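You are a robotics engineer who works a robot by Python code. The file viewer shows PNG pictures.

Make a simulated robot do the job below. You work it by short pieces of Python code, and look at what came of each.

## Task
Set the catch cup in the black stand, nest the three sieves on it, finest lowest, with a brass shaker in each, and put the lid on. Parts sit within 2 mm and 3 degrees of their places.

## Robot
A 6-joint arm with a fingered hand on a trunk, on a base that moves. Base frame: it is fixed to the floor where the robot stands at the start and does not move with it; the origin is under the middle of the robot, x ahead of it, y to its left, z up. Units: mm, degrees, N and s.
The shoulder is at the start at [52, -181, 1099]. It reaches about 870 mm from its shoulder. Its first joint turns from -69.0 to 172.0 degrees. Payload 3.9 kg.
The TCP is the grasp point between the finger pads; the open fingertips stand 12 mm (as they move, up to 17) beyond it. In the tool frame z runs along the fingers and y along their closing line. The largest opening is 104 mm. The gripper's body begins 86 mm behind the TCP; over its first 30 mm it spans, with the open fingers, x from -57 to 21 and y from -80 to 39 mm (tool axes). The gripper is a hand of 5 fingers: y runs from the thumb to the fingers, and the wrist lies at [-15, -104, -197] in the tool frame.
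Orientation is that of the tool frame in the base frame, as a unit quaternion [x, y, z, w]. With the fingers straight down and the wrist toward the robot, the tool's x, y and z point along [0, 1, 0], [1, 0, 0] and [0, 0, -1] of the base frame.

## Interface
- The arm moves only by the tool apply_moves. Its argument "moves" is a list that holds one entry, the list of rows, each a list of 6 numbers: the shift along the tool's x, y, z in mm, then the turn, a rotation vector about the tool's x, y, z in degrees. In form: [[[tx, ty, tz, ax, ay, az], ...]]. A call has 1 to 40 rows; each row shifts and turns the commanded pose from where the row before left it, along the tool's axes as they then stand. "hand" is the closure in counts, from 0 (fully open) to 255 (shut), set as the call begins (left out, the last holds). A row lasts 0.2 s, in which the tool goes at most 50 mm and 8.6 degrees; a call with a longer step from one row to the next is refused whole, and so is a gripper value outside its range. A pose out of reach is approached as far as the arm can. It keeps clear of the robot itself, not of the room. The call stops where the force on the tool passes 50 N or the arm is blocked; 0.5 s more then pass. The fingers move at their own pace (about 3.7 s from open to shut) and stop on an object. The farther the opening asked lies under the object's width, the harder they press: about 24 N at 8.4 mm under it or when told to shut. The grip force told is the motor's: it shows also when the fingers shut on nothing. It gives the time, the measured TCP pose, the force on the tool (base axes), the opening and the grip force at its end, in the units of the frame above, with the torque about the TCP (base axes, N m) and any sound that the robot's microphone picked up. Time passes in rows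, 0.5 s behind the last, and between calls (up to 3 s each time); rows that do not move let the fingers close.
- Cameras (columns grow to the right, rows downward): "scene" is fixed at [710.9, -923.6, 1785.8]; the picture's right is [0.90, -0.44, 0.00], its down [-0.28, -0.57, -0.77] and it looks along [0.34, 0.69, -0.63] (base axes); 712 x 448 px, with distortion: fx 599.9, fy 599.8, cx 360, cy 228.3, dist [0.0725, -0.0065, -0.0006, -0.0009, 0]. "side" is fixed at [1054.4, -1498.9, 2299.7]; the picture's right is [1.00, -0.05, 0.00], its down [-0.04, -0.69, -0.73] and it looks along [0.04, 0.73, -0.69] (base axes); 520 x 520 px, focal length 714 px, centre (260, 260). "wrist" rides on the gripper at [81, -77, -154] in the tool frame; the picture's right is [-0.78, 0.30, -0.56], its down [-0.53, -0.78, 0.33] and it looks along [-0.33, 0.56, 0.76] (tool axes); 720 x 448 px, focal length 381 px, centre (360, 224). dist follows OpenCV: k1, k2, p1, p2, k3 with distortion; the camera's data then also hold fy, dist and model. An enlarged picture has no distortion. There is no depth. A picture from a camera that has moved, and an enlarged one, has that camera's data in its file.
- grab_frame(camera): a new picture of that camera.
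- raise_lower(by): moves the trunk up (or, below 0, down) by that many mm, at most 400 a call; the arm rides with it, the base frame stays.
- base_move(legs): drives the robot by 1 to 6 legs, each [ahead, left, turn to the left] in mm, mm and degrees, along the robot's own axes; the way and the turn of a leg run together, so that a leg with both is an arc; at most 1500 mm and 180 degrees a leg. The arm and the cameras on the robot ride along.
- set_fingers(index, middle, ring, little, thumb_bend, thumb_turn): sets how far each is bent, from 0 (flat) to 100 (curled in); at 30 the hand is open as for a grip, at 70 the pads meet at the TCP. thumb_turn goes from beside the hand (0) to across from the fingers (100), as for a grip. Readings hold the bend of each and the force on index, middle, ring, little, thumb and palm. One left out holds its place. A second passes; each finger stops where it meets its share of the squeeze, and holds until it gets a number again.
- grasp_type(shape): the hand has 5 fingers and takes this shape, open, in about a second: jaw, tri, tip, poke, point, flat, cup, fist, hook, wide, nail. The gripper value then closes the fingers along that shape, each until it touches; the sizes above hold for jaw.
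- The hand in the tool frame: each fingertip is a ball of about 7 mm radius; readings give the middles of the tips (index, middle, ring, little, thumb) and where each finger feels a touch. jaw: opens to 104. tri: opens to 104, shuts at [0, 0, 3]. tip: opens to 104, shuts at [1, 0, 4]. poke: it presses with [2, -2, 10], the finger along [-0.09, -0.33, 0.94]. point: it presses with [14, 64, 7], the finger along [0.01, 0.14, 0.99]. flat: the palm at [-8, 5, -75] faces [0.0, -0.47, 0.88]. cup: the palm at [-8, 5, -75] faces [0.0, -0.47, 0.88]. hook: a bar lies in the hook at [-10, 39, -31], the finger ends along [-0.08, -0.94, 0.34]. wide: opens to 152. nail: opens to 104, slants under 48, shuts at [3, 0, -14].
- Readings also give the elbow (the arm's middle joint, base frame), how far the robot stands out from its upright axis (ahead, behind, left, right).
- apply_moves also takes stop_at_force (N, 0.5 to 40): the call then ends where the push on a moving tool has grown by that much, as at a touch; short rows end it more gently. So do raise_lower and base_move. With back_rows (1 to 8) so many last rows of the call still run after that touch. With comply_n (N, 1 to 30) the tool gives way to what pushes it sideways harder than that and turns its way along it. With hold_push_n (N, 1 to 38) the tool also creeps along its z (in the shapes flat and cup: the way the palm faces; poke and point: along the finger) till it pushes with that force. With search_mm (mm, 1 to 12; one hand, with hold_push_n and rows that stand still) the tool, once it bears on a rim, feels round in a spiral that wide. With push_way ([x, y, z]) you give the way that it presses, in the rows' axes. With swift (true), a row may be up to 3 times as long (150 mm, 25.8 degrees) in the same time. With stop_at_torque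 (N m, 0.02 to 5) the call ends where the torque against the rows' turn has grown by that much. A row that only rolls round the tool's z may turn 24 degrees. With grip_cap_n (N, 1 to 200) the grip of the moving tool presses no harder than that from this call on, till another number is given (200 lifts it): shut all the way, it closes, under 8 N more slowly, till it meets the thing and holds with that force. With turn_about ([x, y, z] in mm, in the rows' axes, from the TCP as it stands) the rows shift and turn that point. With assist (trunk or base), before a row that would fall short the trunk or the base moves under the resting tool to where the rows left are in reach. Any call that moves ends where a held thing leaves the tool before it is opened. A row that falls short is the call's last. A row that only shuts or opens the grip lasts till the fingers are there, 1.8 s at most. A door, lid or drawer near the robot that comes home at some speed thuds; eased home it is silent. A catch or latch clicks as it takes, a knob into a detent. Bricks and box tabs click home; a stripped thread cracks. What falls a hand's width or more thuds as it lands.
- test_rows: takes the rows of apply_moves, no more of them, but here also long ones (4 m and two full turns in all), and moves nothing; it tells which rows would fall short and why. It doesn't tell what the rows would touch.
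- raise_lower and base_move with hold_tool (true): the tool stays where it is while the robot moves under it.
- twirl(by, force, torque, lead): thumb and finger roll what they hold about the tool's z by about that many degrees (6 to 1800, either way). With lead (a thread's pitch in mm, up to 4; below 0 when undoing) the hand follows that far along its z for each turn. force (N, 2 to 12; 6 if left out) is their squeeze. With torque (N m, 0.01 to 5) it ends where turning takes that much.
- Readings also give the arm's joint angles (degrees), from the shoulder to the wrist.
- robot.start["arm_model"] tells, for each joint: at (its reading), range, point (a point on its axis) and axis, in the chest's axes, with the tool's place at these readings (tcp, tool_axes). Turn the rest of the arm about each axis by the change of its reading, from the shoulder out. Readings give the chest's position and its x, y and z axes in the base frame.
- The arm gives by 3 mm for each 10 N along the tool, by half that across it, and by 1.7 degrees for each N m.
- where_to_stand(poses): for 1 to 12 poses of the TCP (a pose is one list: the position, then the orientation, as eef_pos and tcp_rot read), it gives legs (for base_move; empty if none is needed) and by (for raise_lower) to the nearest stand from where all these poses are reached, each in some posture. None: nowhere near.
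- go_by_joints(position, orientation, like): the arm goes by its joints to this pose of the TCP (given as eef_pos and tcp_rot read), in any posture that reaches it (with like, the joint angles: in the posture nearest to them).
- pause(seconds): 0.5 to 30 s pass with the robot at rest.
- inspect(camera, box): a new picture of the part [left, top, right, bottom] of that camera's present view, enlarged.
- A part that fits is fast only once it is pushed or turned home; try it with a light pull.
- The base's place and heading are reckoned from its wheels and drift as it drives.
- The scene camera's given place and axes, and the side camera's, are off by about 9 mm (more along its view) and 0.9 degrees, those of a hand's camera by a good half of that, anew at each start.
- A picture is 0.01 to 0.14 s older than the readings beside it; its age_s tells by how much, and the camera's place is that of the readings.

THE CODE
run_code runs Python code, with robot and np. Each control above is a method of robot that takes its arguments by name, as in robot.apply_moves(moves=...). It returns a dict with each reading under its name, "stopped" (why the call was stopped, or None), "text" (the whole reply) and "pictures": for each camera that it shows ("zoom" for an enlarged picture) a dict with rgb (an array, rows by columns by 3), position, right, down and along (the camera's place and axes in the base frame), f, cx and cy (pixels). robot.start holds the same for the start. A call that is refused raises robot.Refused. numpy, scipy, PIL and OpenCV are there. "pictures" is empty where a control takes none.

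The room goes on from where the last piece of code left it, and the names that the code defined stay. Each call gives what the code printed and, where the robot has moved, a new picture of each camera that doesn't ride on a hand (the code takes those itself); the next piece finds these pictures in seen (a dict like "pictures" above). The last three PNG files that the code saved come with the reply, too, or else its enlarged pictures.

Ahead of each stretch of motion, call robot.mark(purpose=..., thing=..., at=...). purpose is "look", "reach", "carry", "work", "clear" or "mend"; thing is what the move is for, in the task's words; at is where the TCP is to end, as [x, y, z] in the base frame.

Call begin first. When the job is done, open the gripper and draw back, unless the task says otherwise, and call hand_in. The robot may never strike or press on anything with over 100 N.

Request:
begin()

```text
The code runs in /workdir/runs/start0.
time_s: 0.0
eef_pos: [369.5, -349.4, 1124.4]
tcp_rot: [0.707, 0.707, 0.001, -0.001]
contact_force: [-0.2, 0.6, -0.5]
wrist_torque: [0.02, 0.02, -0.01]
opening: 103.3
gripper_force: 0.1
shape: jaw
bend: [30.0, 30.0, 30.0, 30.0, 30.0, 97.0]
finger forces: [0.0, 0.0, 0.0, 0.1, 0.1, 0.1]
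fingertips: [[5.8, 58.2, 2.9], [-10.6, 58.7, 3.7], [-28.1, 59.2, 0.4], [-42.9, 56.4, -18.9], [0.3, -58.7, 1.4]]
joint angles: [50.9, 103.0, 0.0, 134.8, 102.5, -84.4, 43.6]
elbow: [22.5, -503.9, 1174.6]
trunk travel left (down, up): [-211.0, 247.0]
robot x, y, heading: [-1.5, 0.5, -0.1]
stands out: [445.0, 284.0, 284.0, 584.0]
chest position: [12.4, -4.7, 1105.5]
chest axes: [[0.9872, 0.0006, -0.1595], [0.0, 1.0, 0.0037], [0.1595, -0.0036, 0.9872]]
at 0 s; pictures: scene, side
```

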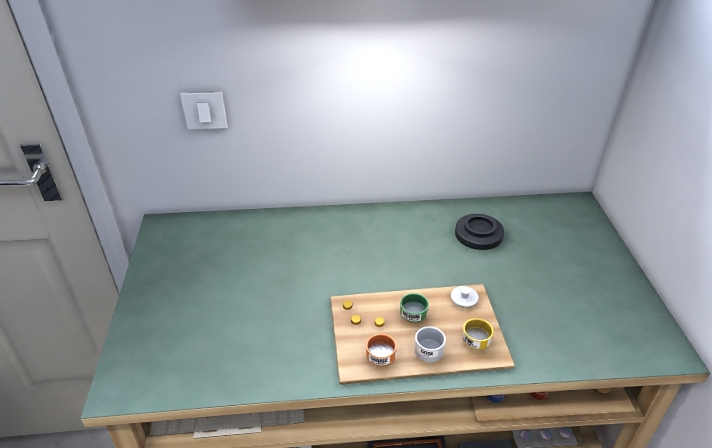

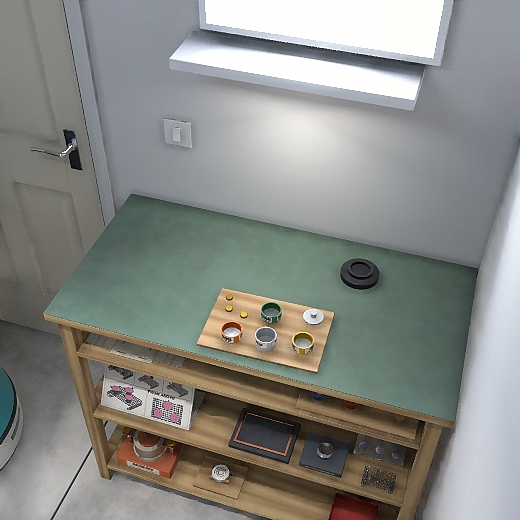

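```python
print(robot.start.keys())
print(robot.start['arm_model'])
for k,v in robot.start['pictures'].items():
    print(k,{a:b for a,b in v.items() if a!='rgb'})
from PIL import Image
r=robot.inspect(camera='scene',box=[325,270,525,395])
z1=r['pictures']['zoom']
print({a:b for a,b in z1.items() if a!='rgb'}, z1['rgb'].shape)
r=robot.inspect(camera='side',box=[195,245,385,385])
z2=r['pictures']['zoom']
print({a:b for a,b in z2.items() if a!='rgb'}, z2['rgb'].shape)
r=robot.grab_frame(camera='wrist')
w0=r['pictures']['wrist']
Image.fromarray(z1['rgb']).save('a.png');Image.fromarray(z2['rgb']).save('b.png');Image.fromarray(w0['rgb']).save('c.png')
```

```text
dict_keys(['stopped', 'text', 'time_s', 'eef_pos', 'tcp_rot', 'contact_force', 'wrist_torque', 'opening', 'gripper_force', 'shape', 'bend', 'finger forces', 'fingertips', 'joint angles', 'elbow', 'trunk travel left (down, up)', 'robot x, y, heading', 'stands out', 'chest position', 'chest axes', 'pictures', 'arm_model'])
{'at': [50.9, 102.96, 0.0, 134.83, 102.51, -84.4, 43.59], 'range': [[-66.0, 170.0], [-23.0, 147.0], [0.0, 0.0], [2.0, 144.0], [-164.0, 164.0], [-115.0, 115.0], [-172.0, 172.0]], 'point': [[39.0, -107.5, 1.4], [39.0, -177.2, 1.6], [21.6, -273.9, 16.0], [-0.1, -499.5, 72.8], [64.8, -453.3, 135.7], [211.7, -356.0, 259.1], [251.4, -356.2, 221.0]], 'axis': [[-0.0006, -1.0, 0.0036], [-0.6301, -0.0025, -0.7765], [0.0, 0.0, 0.0], [-0.7566, 0.227, 0.6132], [0.57, 0.6884, 0.4485], [0.4766, -0.7217, 0.502], [0.7217, -0.0049, -0.6922]], 'slides': [False, False, False, False, False, False, False], 'tcp': [346.3, -342.2, 81.0], 'tool_axes': [[0.0009, 1.0, -0.0061], [0.9871, 0.0, 0.1598], [0.1598, -0.0062, -0.9871]]}
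scene {'position': array([ 710.9, -923.6, 1785.8]), 'right': array([ 0.896 , -0.4441,  0.    ]), 'down': array([-0.2816, -0.5681, -0.7733]), 'along': array([ 0.3434,  0.6928, -0.6341]), 'f': 599.9, 'cx': 360.0, 'cy': 228.3, 'fy': 599.8, 'dist': array([ 0.0725, -0.0065, -0.0006, -0.0009,  0.    ]), 'model': 'radial', 'age_s': 0.047}
wrist {'position': array([ 291.5, -270.2, 1278.7]), 'right': array([ 0.2963, -0.7777,  0.5544]), 'down': array([-0.7779, -0.5333, -0.3324]), 'along': array([ 0.5542, -0.3328, -0.763 ]), 'f': 380.7, 'cx': 360.0, 'cy': 224.0, 'age_s': 0.048}
side {'position': array([ 1054.4, -1498.9,  2299.7]), 'right': array([ 0.9985, -0.0549,  0.    ]), 'down': array([-0.0377, -0.6852, -0.7273]), 'along': array([ 0.0399,  0.7262, -0.6863]), 'f': 714.3, 'cx': 260.0, 'cy': 260.0, 'age_s': 0.034}
{'position': array([ 710.9, -923.6, 1785.8]), 'right': array([ 0.896 , -0.4441,  0.    ]), 'down': array([-0.2816, -0.5681, -0.7733]), 'along': array([ 0.3434,  0.6928, -0.6341]), 'f': 2144.4, 'cx': 124.8, 'cy': -146.3, 'age_s': 0.047} (449, 712, 3)
{'position': array([ 1054.4, -1498.9,  2299.7]), 'right': array([ 0.9985, -0.0549,  0.    ]), 'down': array([-0.0377, -0.6852, -0.7273]), 'along': array([ 0.0399,  0.7262, -0.6863]), 'f': 1955.0, 'cx': 177.9, 'cy': 109.5, 'age_s': 0.034} (520, 520, 3)
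at 0 s; pictures: a.png, b.png, c.png
```

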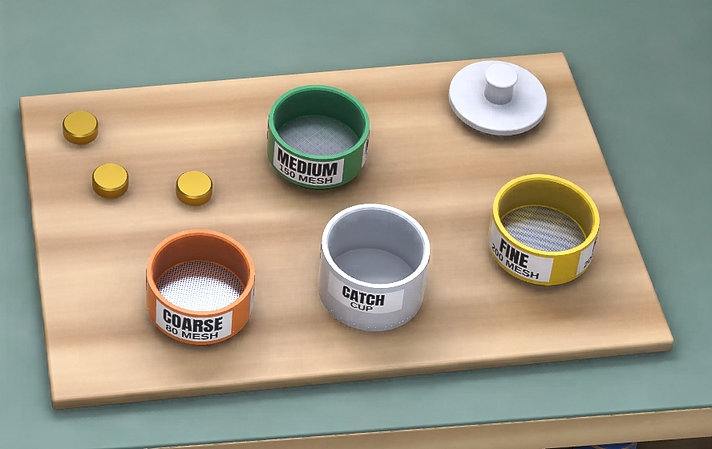

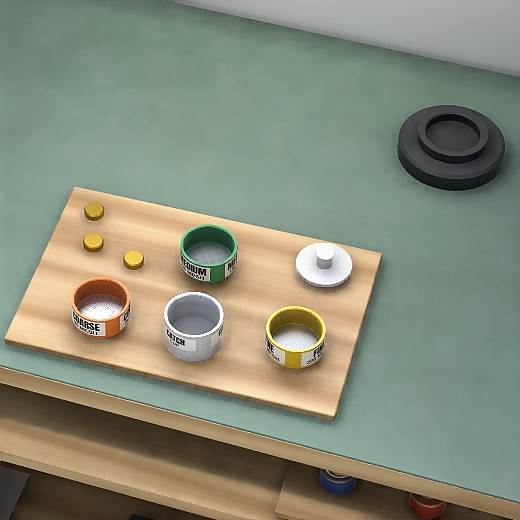

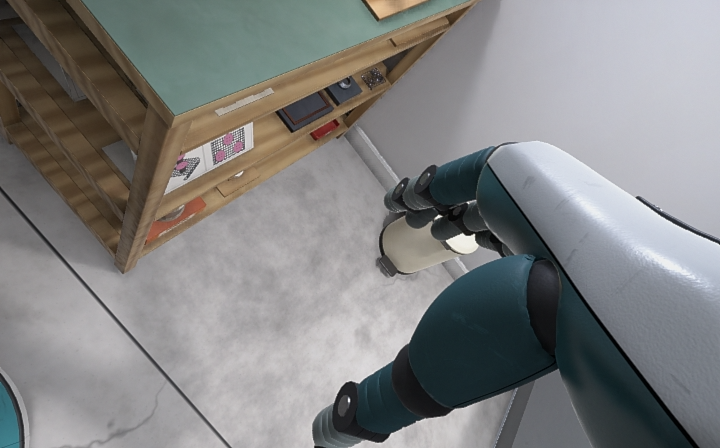

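```python
import cv2
from scipy.spatial.transform import Rotation as R
from scipy.optimize import least_squares
np.set_printoptions(precision=2,suppress=True,linewidth=160)
def ray(c,u,v):
    fy=c.get('fy',c['f'])
    if 'dist' in c and c['dist'] is not None:
        K=np.array([[c['f'],0,c['cx']],[0,fy,c['cy']],[0,0,1]])
        p=cv2.undistortPoints(np.array([[[u,v]]],float),K,np.array(c['dist'],float))[0,0]
    else: p=[(u-c['cx'])/c['f'],(v-c['cy'])/fy]
    d=np.array(c['right'])*p[0]+np.array(c['down'])*p[1]+np.array(c['along'])
    return np.array(c['position'],float),d/np.linalg.norm(d)
def proj(c,P):
    P=np.atleast_2d(P)-np.array(c['position'])
    x=P@np.array(c['right']);y=P@np.array(c['down']);z=P@np.array(c['along'])
    x=x/z;y=y/z
    if 'dist' in c and c['dist'] is not None:
        k1,k2,p1,p2,k3=c['dist'];r2=x*x+y*y;s=1+k1*r2+k2*r2*r2+k3*r2**3
        x,y=x*s+2*p1*x*y+p2*(r2+2*x*x),y*s+p1*(r2+2*y*y)+2*p2*x*y
    return np.stack([c['cx']+c['f']*x,c['cy']+c.get('fy',c['f'])*y],1)
def tri(*obs):
    A=np.zeros((3,3));b=np.zeros(3);rs=[]
    for c,u,v in obs:
        o,d=ray(c,u,v);M=np.eye(3)-np.outer(d,d);A+=M;b+=M@o;rs.append((o,M))
    P=np.linalg.solve(A,b)
    return P,[round(float(np.linalg.norm(M@(P-o))),1) for o,M in rs]
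def onz(c,u,v,z):
    o,d=ray(c,u,v);return o+d*(z-o[2])/d[2]
S=robot.start['pictures']['scene'];D=robot.start['pictures']['side']
for n,a,b in [('FL',(82,418),(44,316)),('BL',(145,214),(132,194)),('BR',(593,192),(477,268)),('FR',(708,373),(461,423))]:
    print(n,*tri((S,*a),(D,*b)))
print('FL w',*tri((S,82,418),(D,44,316),(w0,175,115)))
for n,a,b in [('trayBL',(20,97),(75,187)),('trayBR',(563,52),(382,254)),('trayFR',(674,342),(334,413)),('trayFL',(53,402),(5,340)),('coarse',(200.5,270),(101,299)),('catch',(376,243),(194,314)),('fine',(546,213),(296,329)),('medium',(318,122),(209,246)),('lid knob',(501,75),(324,251)),('s1',(80,122),(94,209)),('s2',(110,175),(93,240)),('s3',(194,182),(133.5,257))]:
    print(n,*tri((z1,*a),(z2,*b)))
print('stand',*tri((S,480,224),(z2,453,132)))
zs=[]
for cam,box in [('scene',[440,205,520,255]),('side',[330,245,390,305]),('side',[95,350,205,440])]:
    zs.append(robot.inspect(camera=cam,box=box)['pictures']['zoom'])
```

```text
FL [ 559.59 -206.96  909.9 ] [2.9, 2.9]
BL [755.46 262.5  937.8 ] [1.9, 1.9]
BR [1726.49 -122.73  938.53] [0.3, 0.3]
FR [1568.35 -586.64  894.87] [1.4, 1.4]
FL w [ 554.25 -188.68  889.38] [3.3, 3.7, 0.6]
trayBL [1027.41 -155.13  931.54] [0.6, 0.6]
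trayBR [1315.93 -259.73  931.91] [0.9, 0.9]
trayFR [1248.39 -447.7   931.84] [1.8, 1.8]
trayFL [ 960.35 -342.43  926.45] [0.1, 0.1]
coarse [1049.04 -325.32  958.01] [0.0, 0.0]
catch [1131.73 -354.03  965.28] [0.0, 0.0]
fine [1221.98 -371.24  959.18] [0.1, 0.1]
medium [1151.25 -265.08  957.87] [0.4, 0.4]
lid knob [1257.16 -279.05  958.98] [0.2, 0.2]
s1 [1045.35 -194.71  940.65] [0.6, 0.6]
s2 [1043.39 -235.37  940.3 ] [0.2, 0.2]
s3 [1080.82 -259.01  940.03] [0.2, 0.2]
stand [1403.2  -121.15  954.62] [1.3, 1.3]
at 0 s; pictures: 005_zoom.png, 006_zoom.png, 007_zoom.png
```

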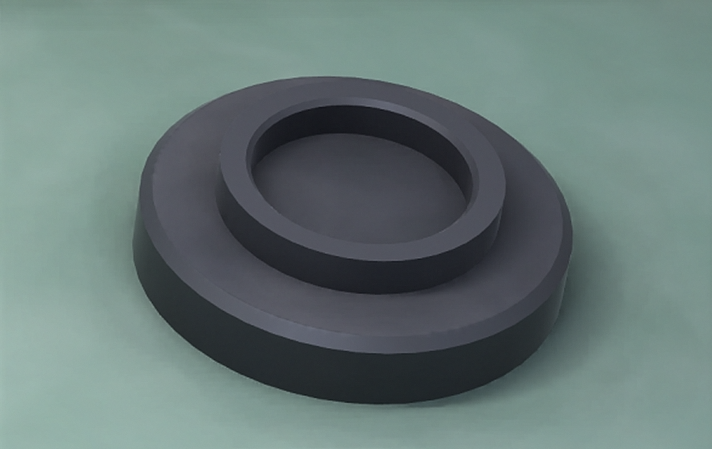

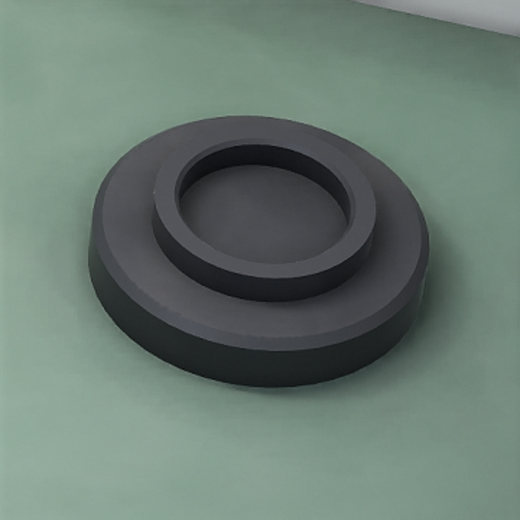

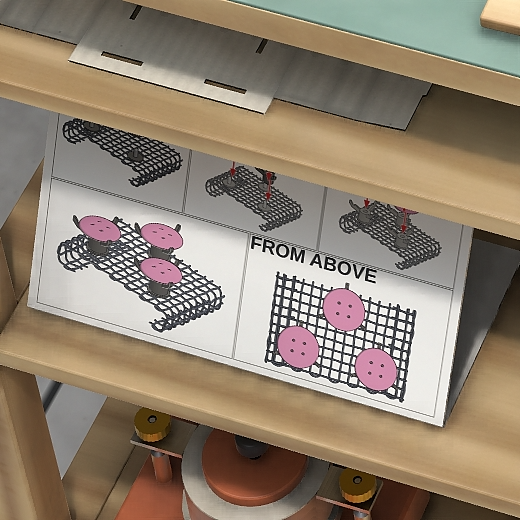

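```python
Z={}
for n,(u,v) in dict(coarse=(381,350),catch=(430,344),fine=(478,334),medium=(414,307),lid=(464,297),sh=(363,313)).items():
    Z[n]=robot.inspect(camera='scene',box=[u-36,v-22.5,u+36,v+22.5])['pictures']['zoom']
Z['stand']=zs[0]
def mont(ims,cols):
    rows=[np.hstack(ims[i:i+cols]) for i in range(0,len(ims),cols)]
    return np.vstack(rows)
Image.fromarray(mont([Z[n]['rgb'] for n in ['coarse','catch','fine','medium','lid','sh']],2)).save('a.png')
ZD={}
for n,(u,v) in dict(coarse=(232,332),catch=(266,339),fine=(303,343),medium=(271,312),lid=(313,316),sh=(236,306)).items():
    ZD[n]=robot.inspect(camera='side',box=[u-18,v-18,u+18,v+18])['pictures']['zoom']
ZD['stand']=zs[1]
Image.fromarray(mont([ZD[n]['rgb'] for n in ['coarse','catch','fine','medium','lid','sh']],3)).save('b.png')
print([ (n,Z[n]['f'],Z[n]['rgb'].shape) for n in Z])
```

```text
[('coarse', 5951.1, (449, 712, 3)), ('catch', 5951.1, (449, 712, 3)), ('fine', 5971.3, (449, 712, 3)), ('medium', 5944.4, (449, 712, 3)), ('lid', 5964.5, (449, 712, 3)), ('sh', 5937.7, (449, 712, 3)), ('stand', 5379.7, (449, 712, 3))]
at 0 s; pictures: a.png, b.png
```

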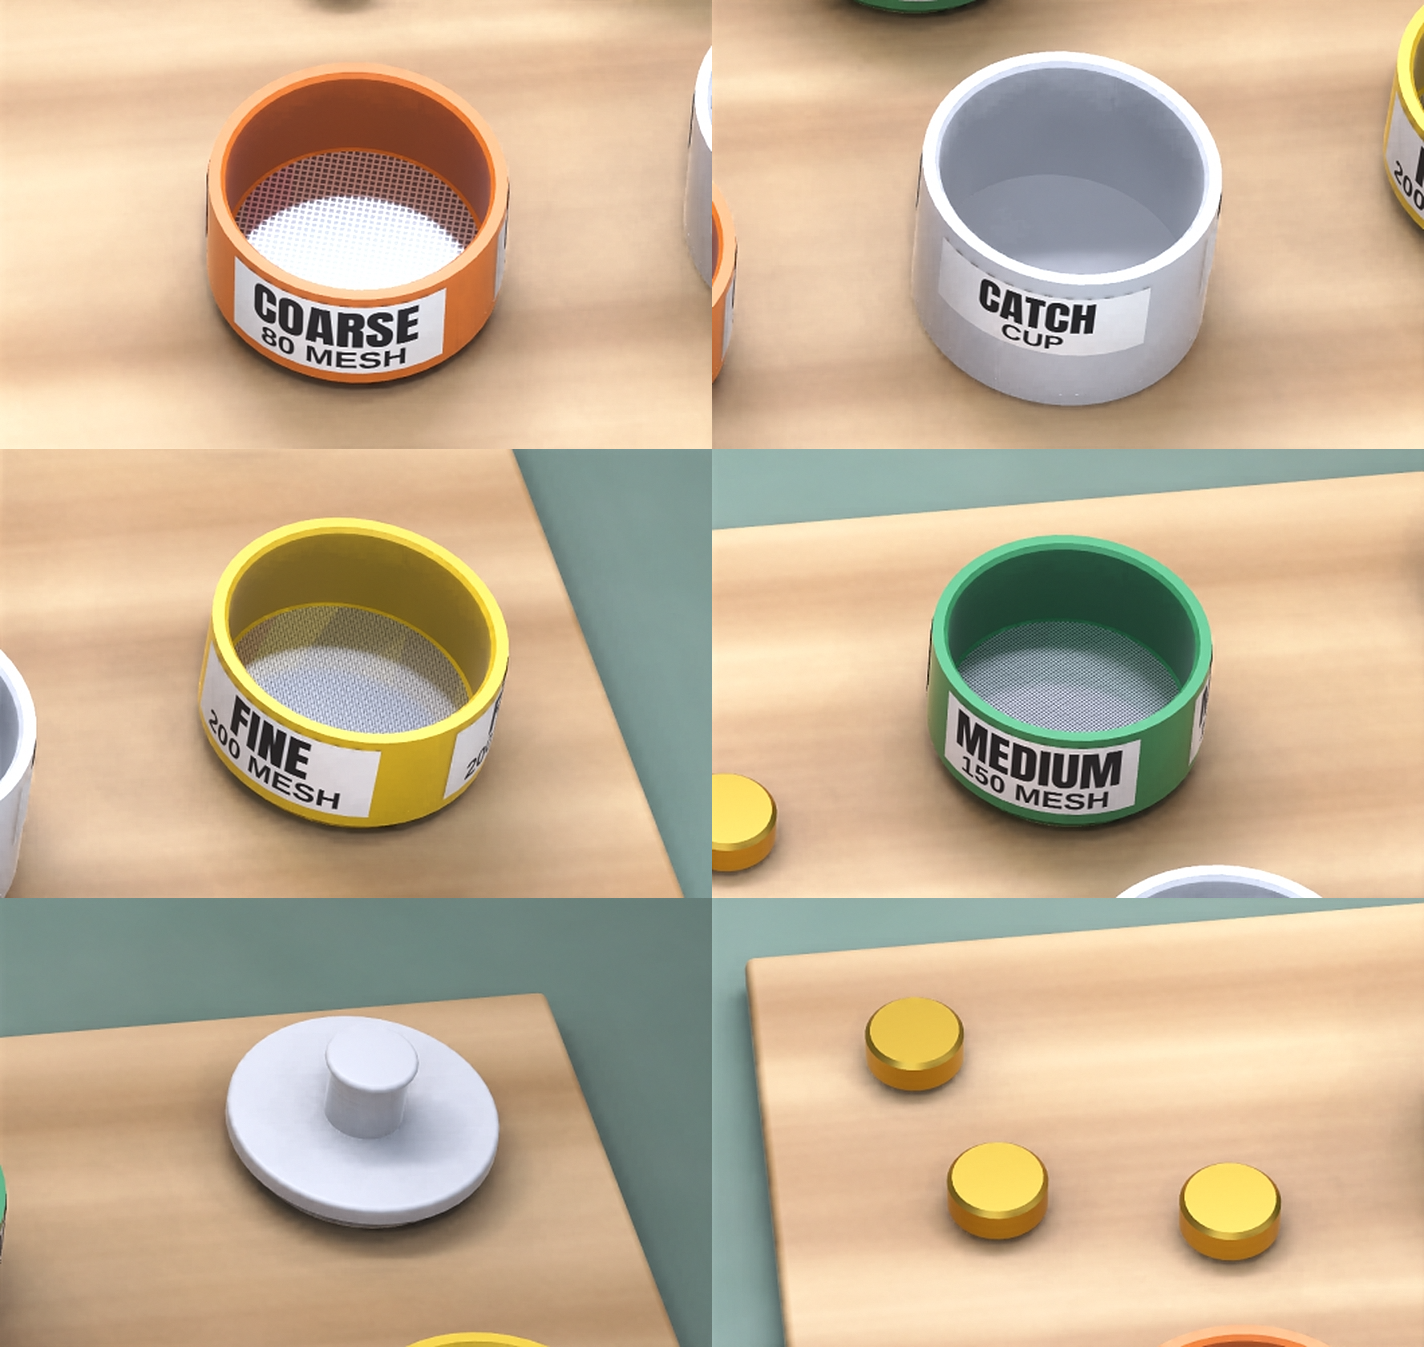

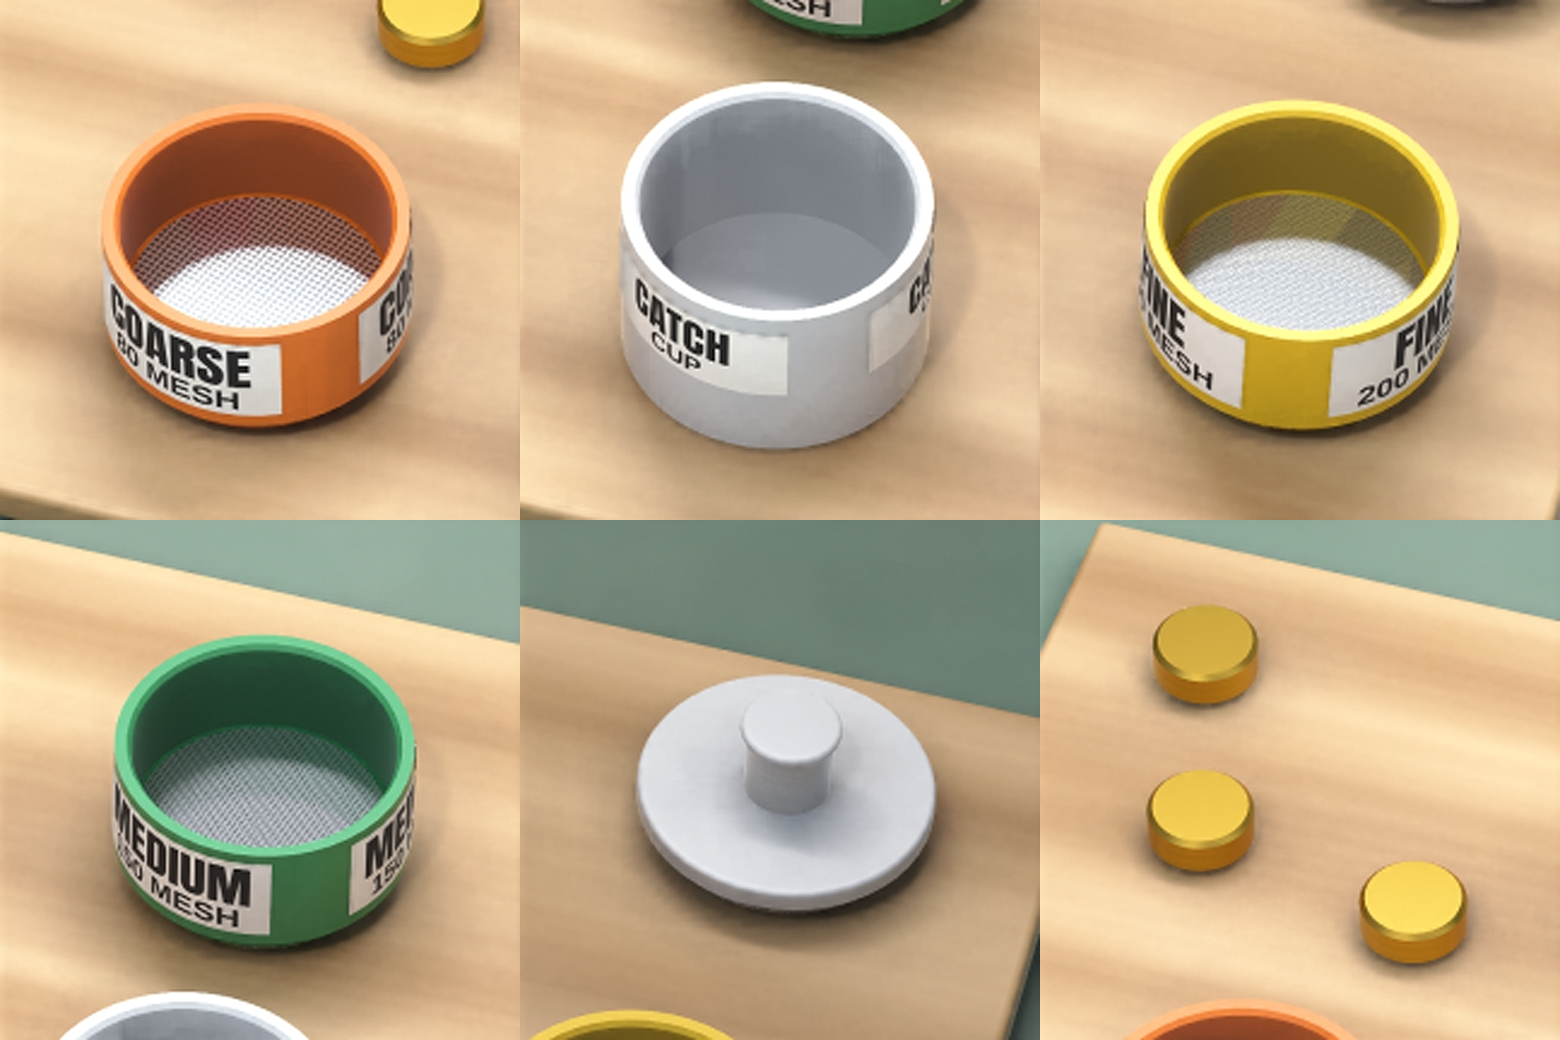

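```python
CZ={}
for n,a,b in [('FL',(82,418),(44,316)),('BL',(145,214),(132,194)),('BR',(593,192),(477,268)),('FR',(690,373),(461,423))]:
    CZ['S'+n]=robot.inspect(camera='scene',box=[a[0]-22,a[1]-14,a[0]+22,a[1]+14])['pictures']['zoom']
    CZ['D'+n]=robot.inspect(camera='side',box=[b[0]-15,b[1]-15,b[0]+15,b[1]+15])['pictures']['zoom']
Image.fromarray(mont([CZ['S'+n]['rgb'] for n in ['FL','BL','BR','FR']],2)).save('a.png')
Image.fromarray(mont([CZ['D'+n]['rgb'] for n in ['FL','BL','BR','FR']],2)).save('b.png')
CZ['WFL']=robot.inspect(camera='wrist',box=[135,90,215,140])['pictures']['zoom']
CZ['WT']=robot.inspect(camera='wrist',box=[350,0,490,87])['pictures']['zoom']
CZ['WLeg']=robot.inspect(camera='wrist',box=[85,240,165,290])['pictures']['zoom']
CZ['WBin']=robot.inspect(camera='wrist',box=[300,110,580,284])['pictures']['zoom']
Image.fromarray(mont([CZ[n]['rgb'] for n in ['WFL','WT','WLeg','WBin']],2)).save('c.png')
print(CZ['WFL']['rgb'].shape)
```

```text
(448, 720, 3)
at 0 s; pictures: a.png, b.png, c.png
```

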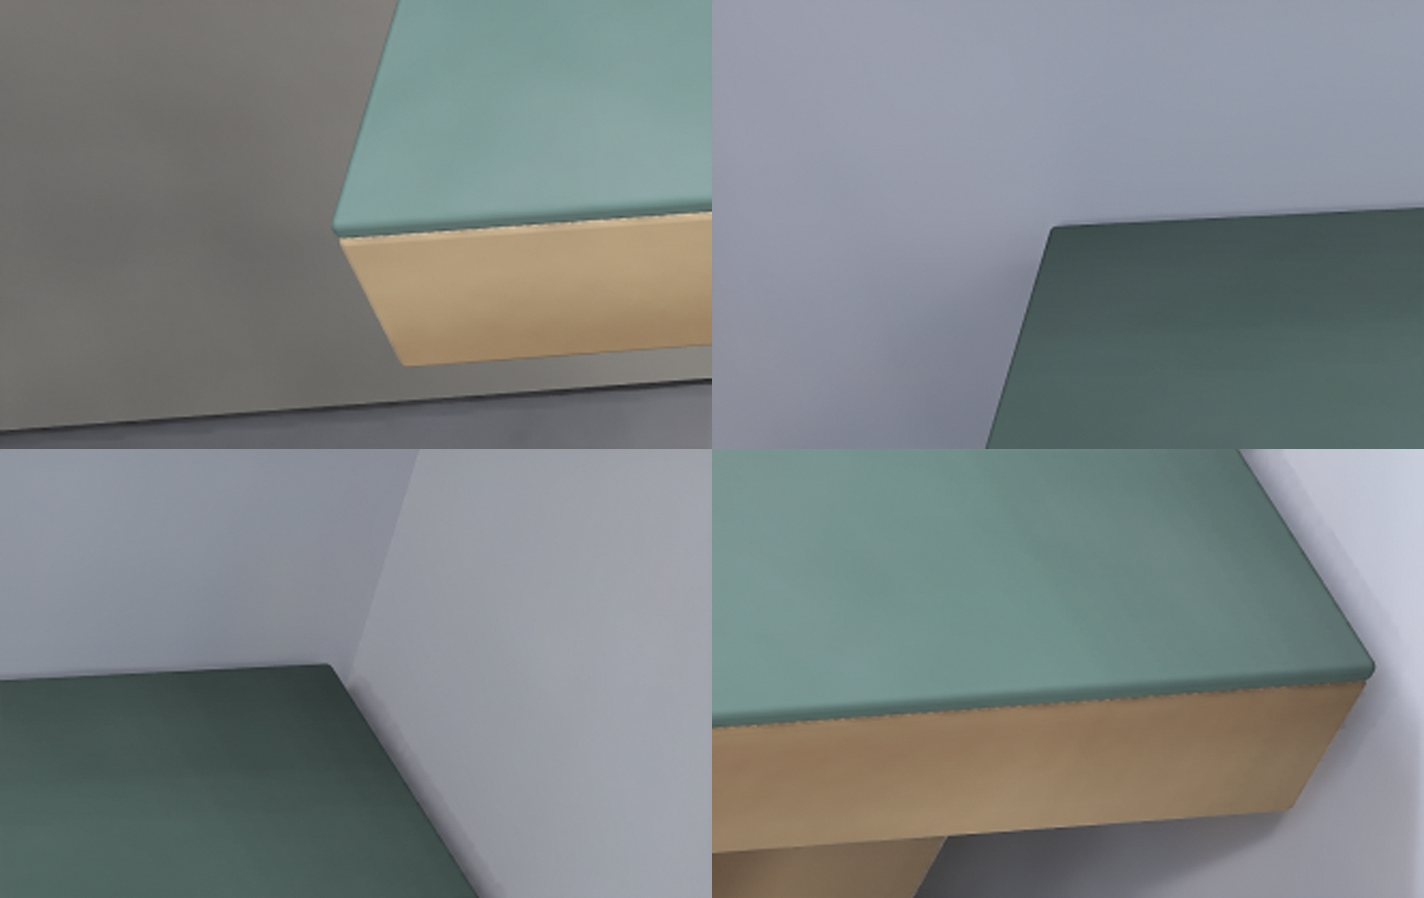

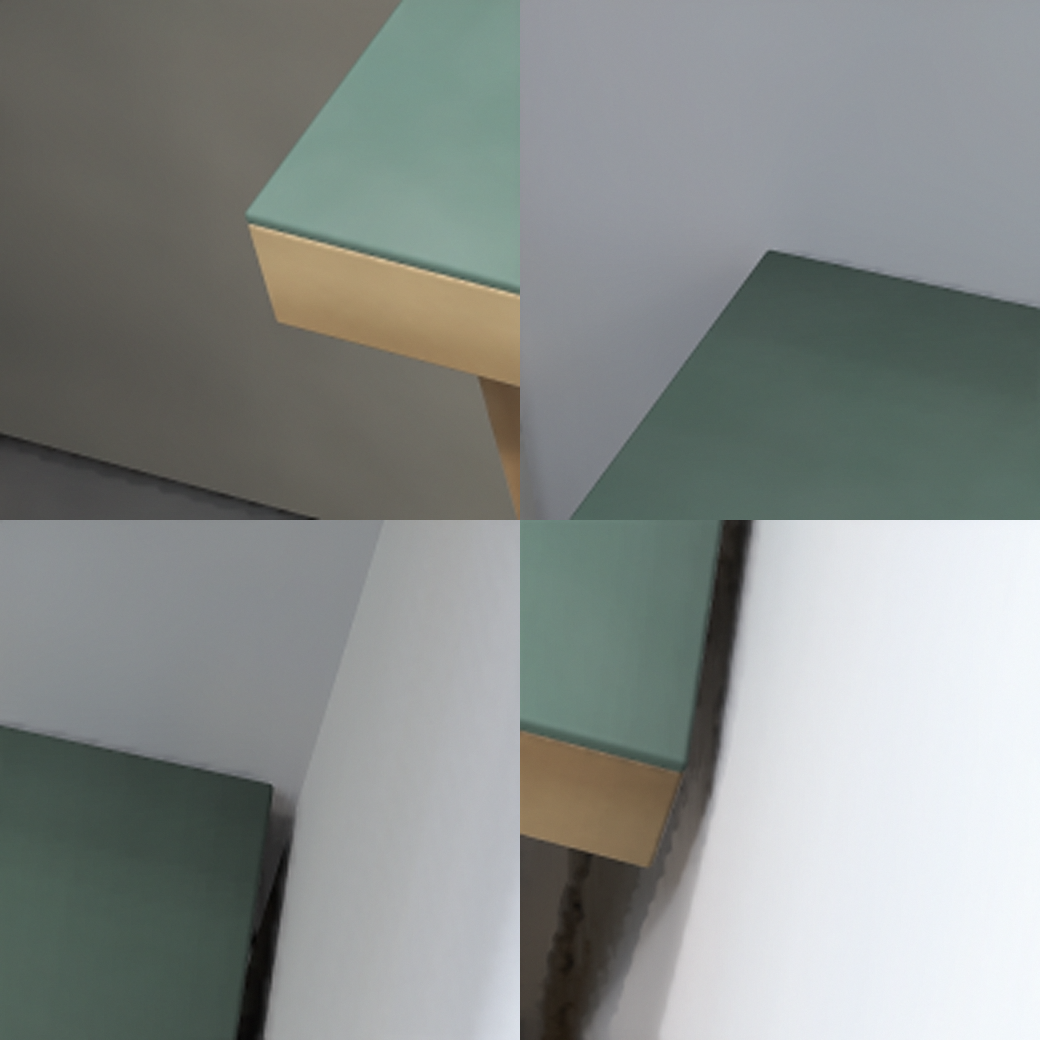

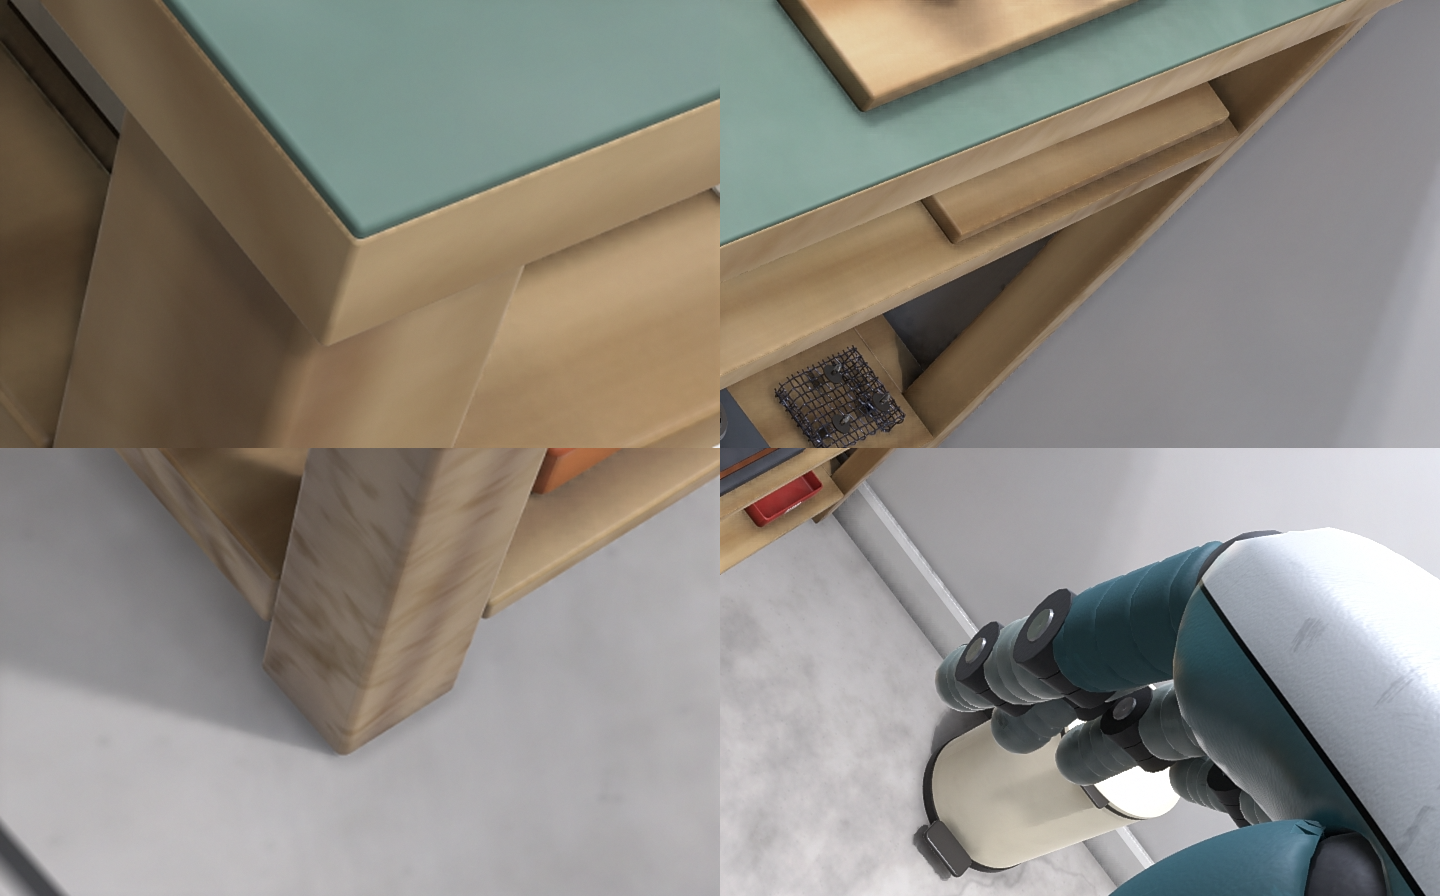

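```python
def corr(c,p):
    # p: 3 shift, 3 rot(deg), camera axes
    M=np.stack([c['right'],c['down'],c['along']],1)
    U,_,Vt=np.linalg.svd(M);M=U@Vt
    M2=M@R.from_rotvec(np.radians(p[3:6])).as_matrix()
    d=dict(c);d['position']=np.array(c['position'])+M@p[:3];d['right'],d['down'],d['along']=M2.T
    return d
obsS={'coarse':(358.5,180.5),'catch':(360,168),'fine':(361,181),'medium':(360,190),'s1':(203,132),'s2':(286,279),'s3':(519,300),'knob':(372,154),'stand':(362,178)}
obsD={'coarse':(256,220),'catch':(257.5,201),'fine':(263,221),'medium':(264,226),'s1':(166,120),'s2':(160,286),'s3':(373,377),'knob':(272,205),'stand':(265,208)}
key={'s1':'sh','s2':'sh','s3':'sh','knob':'lid'}
names=list(obsS)
def model(x):
    pS,pD,pW=x[:6],x[6:12],x[12:18]
    ox,oy,oz,th,L,W=x[18:24];u=np.array([np.cos(th),np.sin(th),0]);v=np.array([-u[1],u[0],0]);o=np.array([ox,oy,oz])
    C={'FL':o,'BL':o+W*v,'BR':o+W*v+L*u,'FR':o+L*u}
    res=[]
    def add(c,p,P,uv,s): 
        res.extend((proj(corr(c,p),P)[0]-uv)/c['f']*np.linalg.norm(P-c['position'])/s)
    for n,a,b in [('FL',(332,225),(245,213)),('BL',(340,227),(248,250)),('BR',(329,215),(273,265)),('FR',(665,213),(166,242))]:
        add(CZ['S'+n],pS,C[n],a,.7);add(CZ['D'+n],pD,C[n],b,.7)
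    add(CZ['WFL'],pW,C['FL'],(360,230),.7)
    P=x[24:24+3*len(names)].reshape(-1,3)
    for i,n in enumerate(names):
        add(Z[key.get(n,n)],pS,P[i],obsS[n],.3);add(ZD[key.get(n,n)],pD,P[i],obsD[n],.3)
    res.extend([(P[0,2]-P[2,2])/.1,(P[0,2]-P[3,2])/.1,(P[4,2]-P[5,2])/.1,(P[4,2]-P[6,2])/.1])
    T=x[-5:-2];add(z1,pS,T,(52,402),1);add(z2,pD,T,(5,340),1);add(CZ['WT'],pW,T,(149,94),1)
    Lg=np.r_[x[-2:],0];add(CZ['WLeg'],pW,Lg,(343,308),2);add(D,pD,Lg,(104,506),6)
    res.extend(pS/[6,6,9,.55,.55,.55]);res.extend(pD/[6,6,9,.55,.55,.55]);res.extend(pW/[3,3,5,.3,.3,.3])
    return np.array(res)
P0=np.array([tri((Z[key.get(n,n)],*obsS[n]),(ZD[key.get(n,n)],*obsD[n]))[0] for n in names])
x0=np.r_[np.zeros(18),555,-190,900,-.37,1080,500,P0.ravel(),960,-342,920,590,-180]
s=least_squares(model,x0);x=s.x
print(s.cost,x[:24],np.degrees(x[21]))
cov=np.linalg.inv(s.jac.T@s.jac);print(np.sqrt(np.diag(cov))[18:27])
O=x[18:21].copy();th=x[21];U=np.array([np.cos(th),np.sin(th),0]);V=np.array([-U[1],U[0],0])
def tf(P): P=np.array(P,float);return np.array([(P-O)@U,(P-O)@V,P[2]])
def ft(u,v,z): P=O+u*U+v*V;P[2]=z;return P
PP=dict(zip(names,x[24:24+27].reshape(-1,3)))
for n in names: print(n,PP[n],tf(PP[n]))
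print('tray',tf(x[-5:-2]),'leg',tf(np.r_[x[-2:],0]))
pS,pD,pW=x[:6].copy(),x[6:12].copy(),x[12:18].copy()
for uv in [(205,350),(205,400),(240,428),(280,425),(125,75),(330,410)]:
    print(tf(onz(corr(CZ['WBin'],pW),*uv,0)))
for uv in [(520,390),(503,445)]:
    print('wall',tf(onz(corr(w0,pW),*uv,0)))
print('robot',tf([0,0,0]),'tcp',tf(robot.start['eef_pos']),'cam',tf(S['position']),tf(D['position']))
```

```text
62.42599074350395 [  -6.11   -4.75    8.83   -0.45   -0.55   -0.51  -13.43    3.77    5.99    0.16    0.04   -0.64    5.6    -3.61   -2.04   -0.36    1.34   -1.23  546.18
 -204.26  909.41   -0.36 1066.35  534.  ] -20.710369445989798
[3.6  3.4  3.84 0.   4.3  2.4  3.88 3.85 3.92]
coarse [1038.48 -314.62  948.2 ] [499.52  70.87 948.2 ]
catch [1122.03 -341.64  954.  ] [587.23  75.14 954.  ]
fine [1213.28 -357.62  948.2 ] [678.23  92.47 948.2 ]
medium [1140.87 -252.37  948.2 ] [573.28 165.31 948.2 ]
s1 [1034.63 -180.65  927.59] [448.55 194.82 927.59]
s2 [1032.93 -222.14  927.59] [461.62 155.41 927.59]
s3 [1070.64 -245.97  927.6 ] [505.32 146.46 927.6 ]
knob [1249.72 -261.59  944.68] [678.35 195.18 944.68]
stand [1395.2  -101.24  938.05] [757.72 396.61 938.05]
tray [423.52  20.41 919.4 ] leg [48.94 -3.53  0.  ]
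[ 905.59 -518.91    0.  ]
[ 835.69 -579.32    0.  ]
[ 859.75 -662.03    0.  ]
[ 939.3  -719.14    0.  ]
[1163.55  -43.9     0.  ]
[1064.83 -782.75    0.  ]
wall [ 1070.66 -1605.68     0.  ]
wall [  761.7  -1616.12     0.  ]
robot [-583.12   -2.09    0.  ] tcp [-113.93 -198.24 1124.4 ] cam [ 408.47 -614.6  1785.8 ] [  933.22 -1031.25  2299.7 ]
at 0 s; pictures: none, as the robot has not moved
```

```python
print(model(x))
def model2(x):
    r=model(x);r[-20:-18]=0;return r
s=least_squares(model2,x0);x=s.x
print(s.cost,x[:24],np.degrees(x[21]));print(model2(x))
```

```text
[-1.01 -0.21 -1.03 -0.35  0.86  0.62  0.76  1.1  -0.56 -0.66  0.07  0.13 -0.05  0.2   0.56 -0.26  0.21 -0.46 -0.12 -0.17  0.06  0.24 -0.01 -0.24 -0.06  0.24
  0.09  0.01 -0.08 -0.07 -0.06 -0.59 -0.12  0.59  0.16 -0.11 -0.18  0.02 -0.03  0.02  0.03 -0.   -0.15 -0.18  0.09  0.26  0.15  1.21  0.22 -1.23 -0.03 -0.14
 -0.01  0.15  0.02  0.   -0.   -0.02  1.09  0.58 -0.99 -0.2  -0.36 -0.56  1.19  1.7   1.93 -6.87 -1.02 -0.79  0.98 -0.82 -1.   -0.93 -2.24  0.63  0.67  0.3
  0.06 -1.16  1.87 -1.2  -0.41 -1.2   4.48 -4.09]
8.00728726272388 [  -2.2    -5.48   11.39   -0.56   -0.15   -0.24   -5.15    1.5   -11.15   -0.06    0.34   -0.31    0.51   -0.07    4.02    0.07   -0.02   -0.18  553.73
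 -190.5   889.51   -0.37 1087.57  543.38] -21.154262577977235
[-0.54 -0.14  0.04 -0.31  0.11  0.54  0.37  0.16  0.06 -0.53  0.05  0.07 -0.35  0.16  0.22  0.05  0.24  0.1  -0.23 -0.24  0.14  0.37 -0.02 -0.4  -0.11  0.41
  0.09 -0.18 -0.14  0.12  0.01 -0.64 -0.21  0.6   0.2   0.03 -0.18 -0.14 -0.04  0.12  0.07 -0.09 -0.15 -0.12  0.1   0.2   0.15  1.18  0.21 -1.21  0.02  0.1
  0.01 -0.1   0.02  0.01 -0.01 -0.02  0.96  0.33 -0.78 -0.4  -0.29 -0.15  0.   -0.    0.    0.   -0.37 -0.91  1.27 -1.02 -0.27 -0.44 -0.86  0.25 -1.24 -0.11
  0.62 -0.57  0.17 -0.02  0.8   0.24 -0.08 -0.59]
at 0 s; pictures: none, as the robot has not moved
```

```python
O=x[18:21].copy();th=x[21];U=np.array([np.cos(th),np.sin(th),0]);V=np.array([-U[1],U[0],0])
PP=dict(zip(names,x[24:24+27].reshape(-1,3)))
for n in names: print(n,PP[n],tf(PP[n]))
print('tray',tf(x[-5:-2]))
pS,pD,pW=x[:6].copy(),x[6:12].copy(),x[12:18].copy()
print('leg',tf(onz(corr(CZ['WLeg'],pW),343,308,0)))
for uv in [(205,350),(205,400),(240,428),(280,425),(125,75),(330,410)]:
    print(tf(onz(corr(CZ['WBin'],pW),*uv,0)))
for uv in [(520,390),(503,445)]:
    print('wall',tf(onz(corr(w0,pW),*uv,0)))
print('robot',tf([0,0,0]),'tcp',tf(robot.start['eef_pos']),'cam',tf(S['position']),tf(D['position']))
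AM=robot.start['arm_model']
q0=np.array(AM['at']);AP=np.array(AM['point']);AA=np.array(AM['axis']);RG=np.array(AM['range'])
def fk(q):
    Rm=np.eye(3);t=np.zeros(3);pts=[]
    for i in range(7):
        pts.append(Rm@AP[i]+t)
        if i==2: continue
        Ri=R.from_rotvec(AA[i]/np.linalg.norm(AA[i])*np.radians(q[i]-q0[i])).as_matrix()
        t=t+Rm@(AP[i]-Ri@AP[i]);Rm=Rm@Ri
    return Rm@np.array(AM['tcp'])+t,Rm@np.array(AM['tool_axes']).T,np.array(pts)
idx=[0,1,3,4,5,6]
def ik(P,Rt,cp,cR,qi=None):
    Pc=cR.T@(P-cp);Rc=cR.T@Rt
    def f(y):
        q=np.zeros(7);q[idx]=y;p,Rr,_=fk(q)
        return np.r_[p-Pc,200*R.from_matrix(Rr@Rc.T).as_rotvec()]
    qi=q0 if qi is None else qi
    s=least_squares(f,np.clip(qi[idx],RG[idx,0]+.1,RG[idx,1]-.1),bounds=(RG[idx,0],RG[idx,1]),max_nfev=60)
    q=np.zeros(7);q[idx]=s.x
    return q,np.linalg.norm(s.fun),fk(q)[2]@cR.T+cp
cp0=np.array(robot.start['chest position']);cR0=np.array(robot.start['chest axes']).T
def Rdown(h):
    # tool y along heading h (deg), z down
    y=np.array([np.cos(np.radians(h)),np.sin(np.radians(h)),0]);z=np.array([0,0,-1.]);return np.stack([np.cross(y,z),y,z],1)
HN=np.degrees(th)+90
def trial(u,v,hrel,dz,yaw):
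    B=ft(u,v,0);Rz=R.from_euler('z',HN+hrel,degrees=True).as_matrix()
    cp=B+Rz@cp0+[0,0,dz];cR=Rz@cR0
    print('--',u,v,hrel,dz,yaw)
    for n,z in [('coarse',920),('fine',920),('fine',1080),('s1',905),('stand',945),('stand',1110)]:
        P=PP[n].copy();P[2]=z
        q,e,pts=ik(P,Rdown(HN+yaw),cp,cR)
        print(n,q.round(0),round(e,1),'elbow',tf(pts[3]).round(0))
trial(430,-350,0,100,0);trial(400,-350,-15,150,-15);trial(350,-350,-20,150,-20);trial(480,-350,10,150,0)
poses=[list(np.r_[PP[n][:2],z,R.from_matrix(Rdown(HN)).as_quat()]) for n,z in [('coarse',920),('fine',920),('fine',1080),('s1',905),('stand',945),('stand',1110)]]
print(robot.where_to_stand(poses=poses)['text'])
```

```text
coarse [1054.62 -306.8   929.09] [509.11  72.3  929.09]
catch [1139.66 -335.05  935.07] [598.61  76.64 935.07]
fine [1232.67 -352.06  929.09] [691.49  94.34 929.09]
medium [1159.57 -244.32  929.09] [584.43 168.45 929.09]
s1 [1051.74 -170.49  908.05] [457.23 198.38 908.05]
s2 [1049.67 -212.68  908.05] [470.52 158.29 908.05]
s3 [1087.96 -237.25  908.05] [515.1  149.19 908.05]
knob [1270.61 -254.47  925.3 ] [691.66 199.05 925.3 ]
stand [1420.28  -92.32  918.21] [772.72 404.29 918.21]
tray [431.49  21.34 899.44]
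leg [30.08 19.65  0.  ]
[ 863.85 -484.96    0.  ]
[ 795.28 -544.03    0.  ]
[ 817.11 -623.59    0.  ]
[ 892.67 -677.69    0.  ]
[1123.71  -18.9     0.  ]
[1011.86 -737.28    0.  ]
wall [ 1000.3  -1510.13     0.  ]
wall [  708.62 -1525.21     0.  ]
robot [-585.17  -22.17    0.  ] tcp [-114.47 -214.68 1124.4 ] cam [ 411.14 -626.98 1785.8 ] [  939.1  -1039.55  2299.7 ]
-- 430 -350 0 100 0
coarse [  22.  -23.    0.  132.  -10. -112.  -10.] 62.2 elbow [ 483. -200.  911.]
fine [  18.   15.    0.  136.   13. -106.   11.] 0.0 elbow [ 695. -221.  888.]
fine [  3. 127.   0. 143.  65. -40.  80.] 0.0 elbow [ 875. -249. 1397.]
s1 [ 38. -23.   0. 100. -12. -96.  -2.] 59.7 elbow [ 483. -126.  947.]
stand [ 76.  11.   0.  37.  10. -68. -10.] 0.0 elbow [ 676.   12. 1100.]
stand [ 95.  11.   0.  30.   7. -80. -10.] 0.0 elbow [ 675.   28. 1207.]
-- 400 -350 -15 150 -15
coarse [  19.  -23.    0.  121.    0. -101.   -6.] 107.5 elbow [ 485. -236.  955.]
fine [ 23. -16.   0. 117. -15. -93.  -7.] 0.0 elbow [ 527. -221.  949.]
fine [-18. 147.   0. 133.  19. -22. 133.] 30.0 elbow [ 803. -245. 1483.]
s1 [ 40. -23.   0.  82.   0. -87.   3.] 121.6 elbow [ 511. -138. 1005.]
stand [ 84.  -6.   0.   9.  -7. -42.   9.] 29.6 elbow [ 642.  -25. 1191.]
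stand [ 98.  -6.   0.  10.  -5. -58.   7.] 22.8 elbow [ 643.  -21. 1275.]
-- 350 -350 -20 150 -20
coarse [  21.  -23.    0.  118.   -2. -100.   -6.] 98.2 elbow [ 448. -234.  958.]
fine [ 27. -14.   0. 111. -13. -92.  -5.] 0.0 elbow [ 508. -216.  954.]
fine [-21. 147.   0. 127.  14. -18. 137.] 38.2 elbow [ 764. -271. 1476.]
s1 [ 42. -23.   0.  80.  -0. -86.   3.] 118.9 elbow [ 481. -143. 1009.]
stand [ 83.  -8.   0.   9. -11. -38.  13.] 52.3 elbow [ 608.  -45. 1189.]
stand [ 97.  -8.   0.   9.  -7. -53.  10.] 43.8 elbow [ 609.  -40. 1270.]
-- 480 -350 10 150 0
coarse [  13.  -23.    0.  131.  -15. -100.   -5.] 57.5 elbow [ 514. -241.  948.]
fine [  2.  19.   0. 139.   8. -95.  22.] 0.0 elbow [ 759. -258.  936.]
fine [  28.   47.    0.  144.   48. -115.   47.] 26.1 elbow [ 870. -126. 1045.]
s1 [ 30. -23.   0. 100. -21. -87.   5.] 39.4 elbow [ 499. -154.  977.]
stand [ 59.  20.   0.  58.  14. -72.  -1.] 0.0 elbow [ 715.    5. 1071.]
stand [ 75.  20.   0.  61.  12. -90.  -2.] 0.0 elbow [ 711.   42. 1148.]
legs: None
by: None
at 0 s; pictures: scene, side
```

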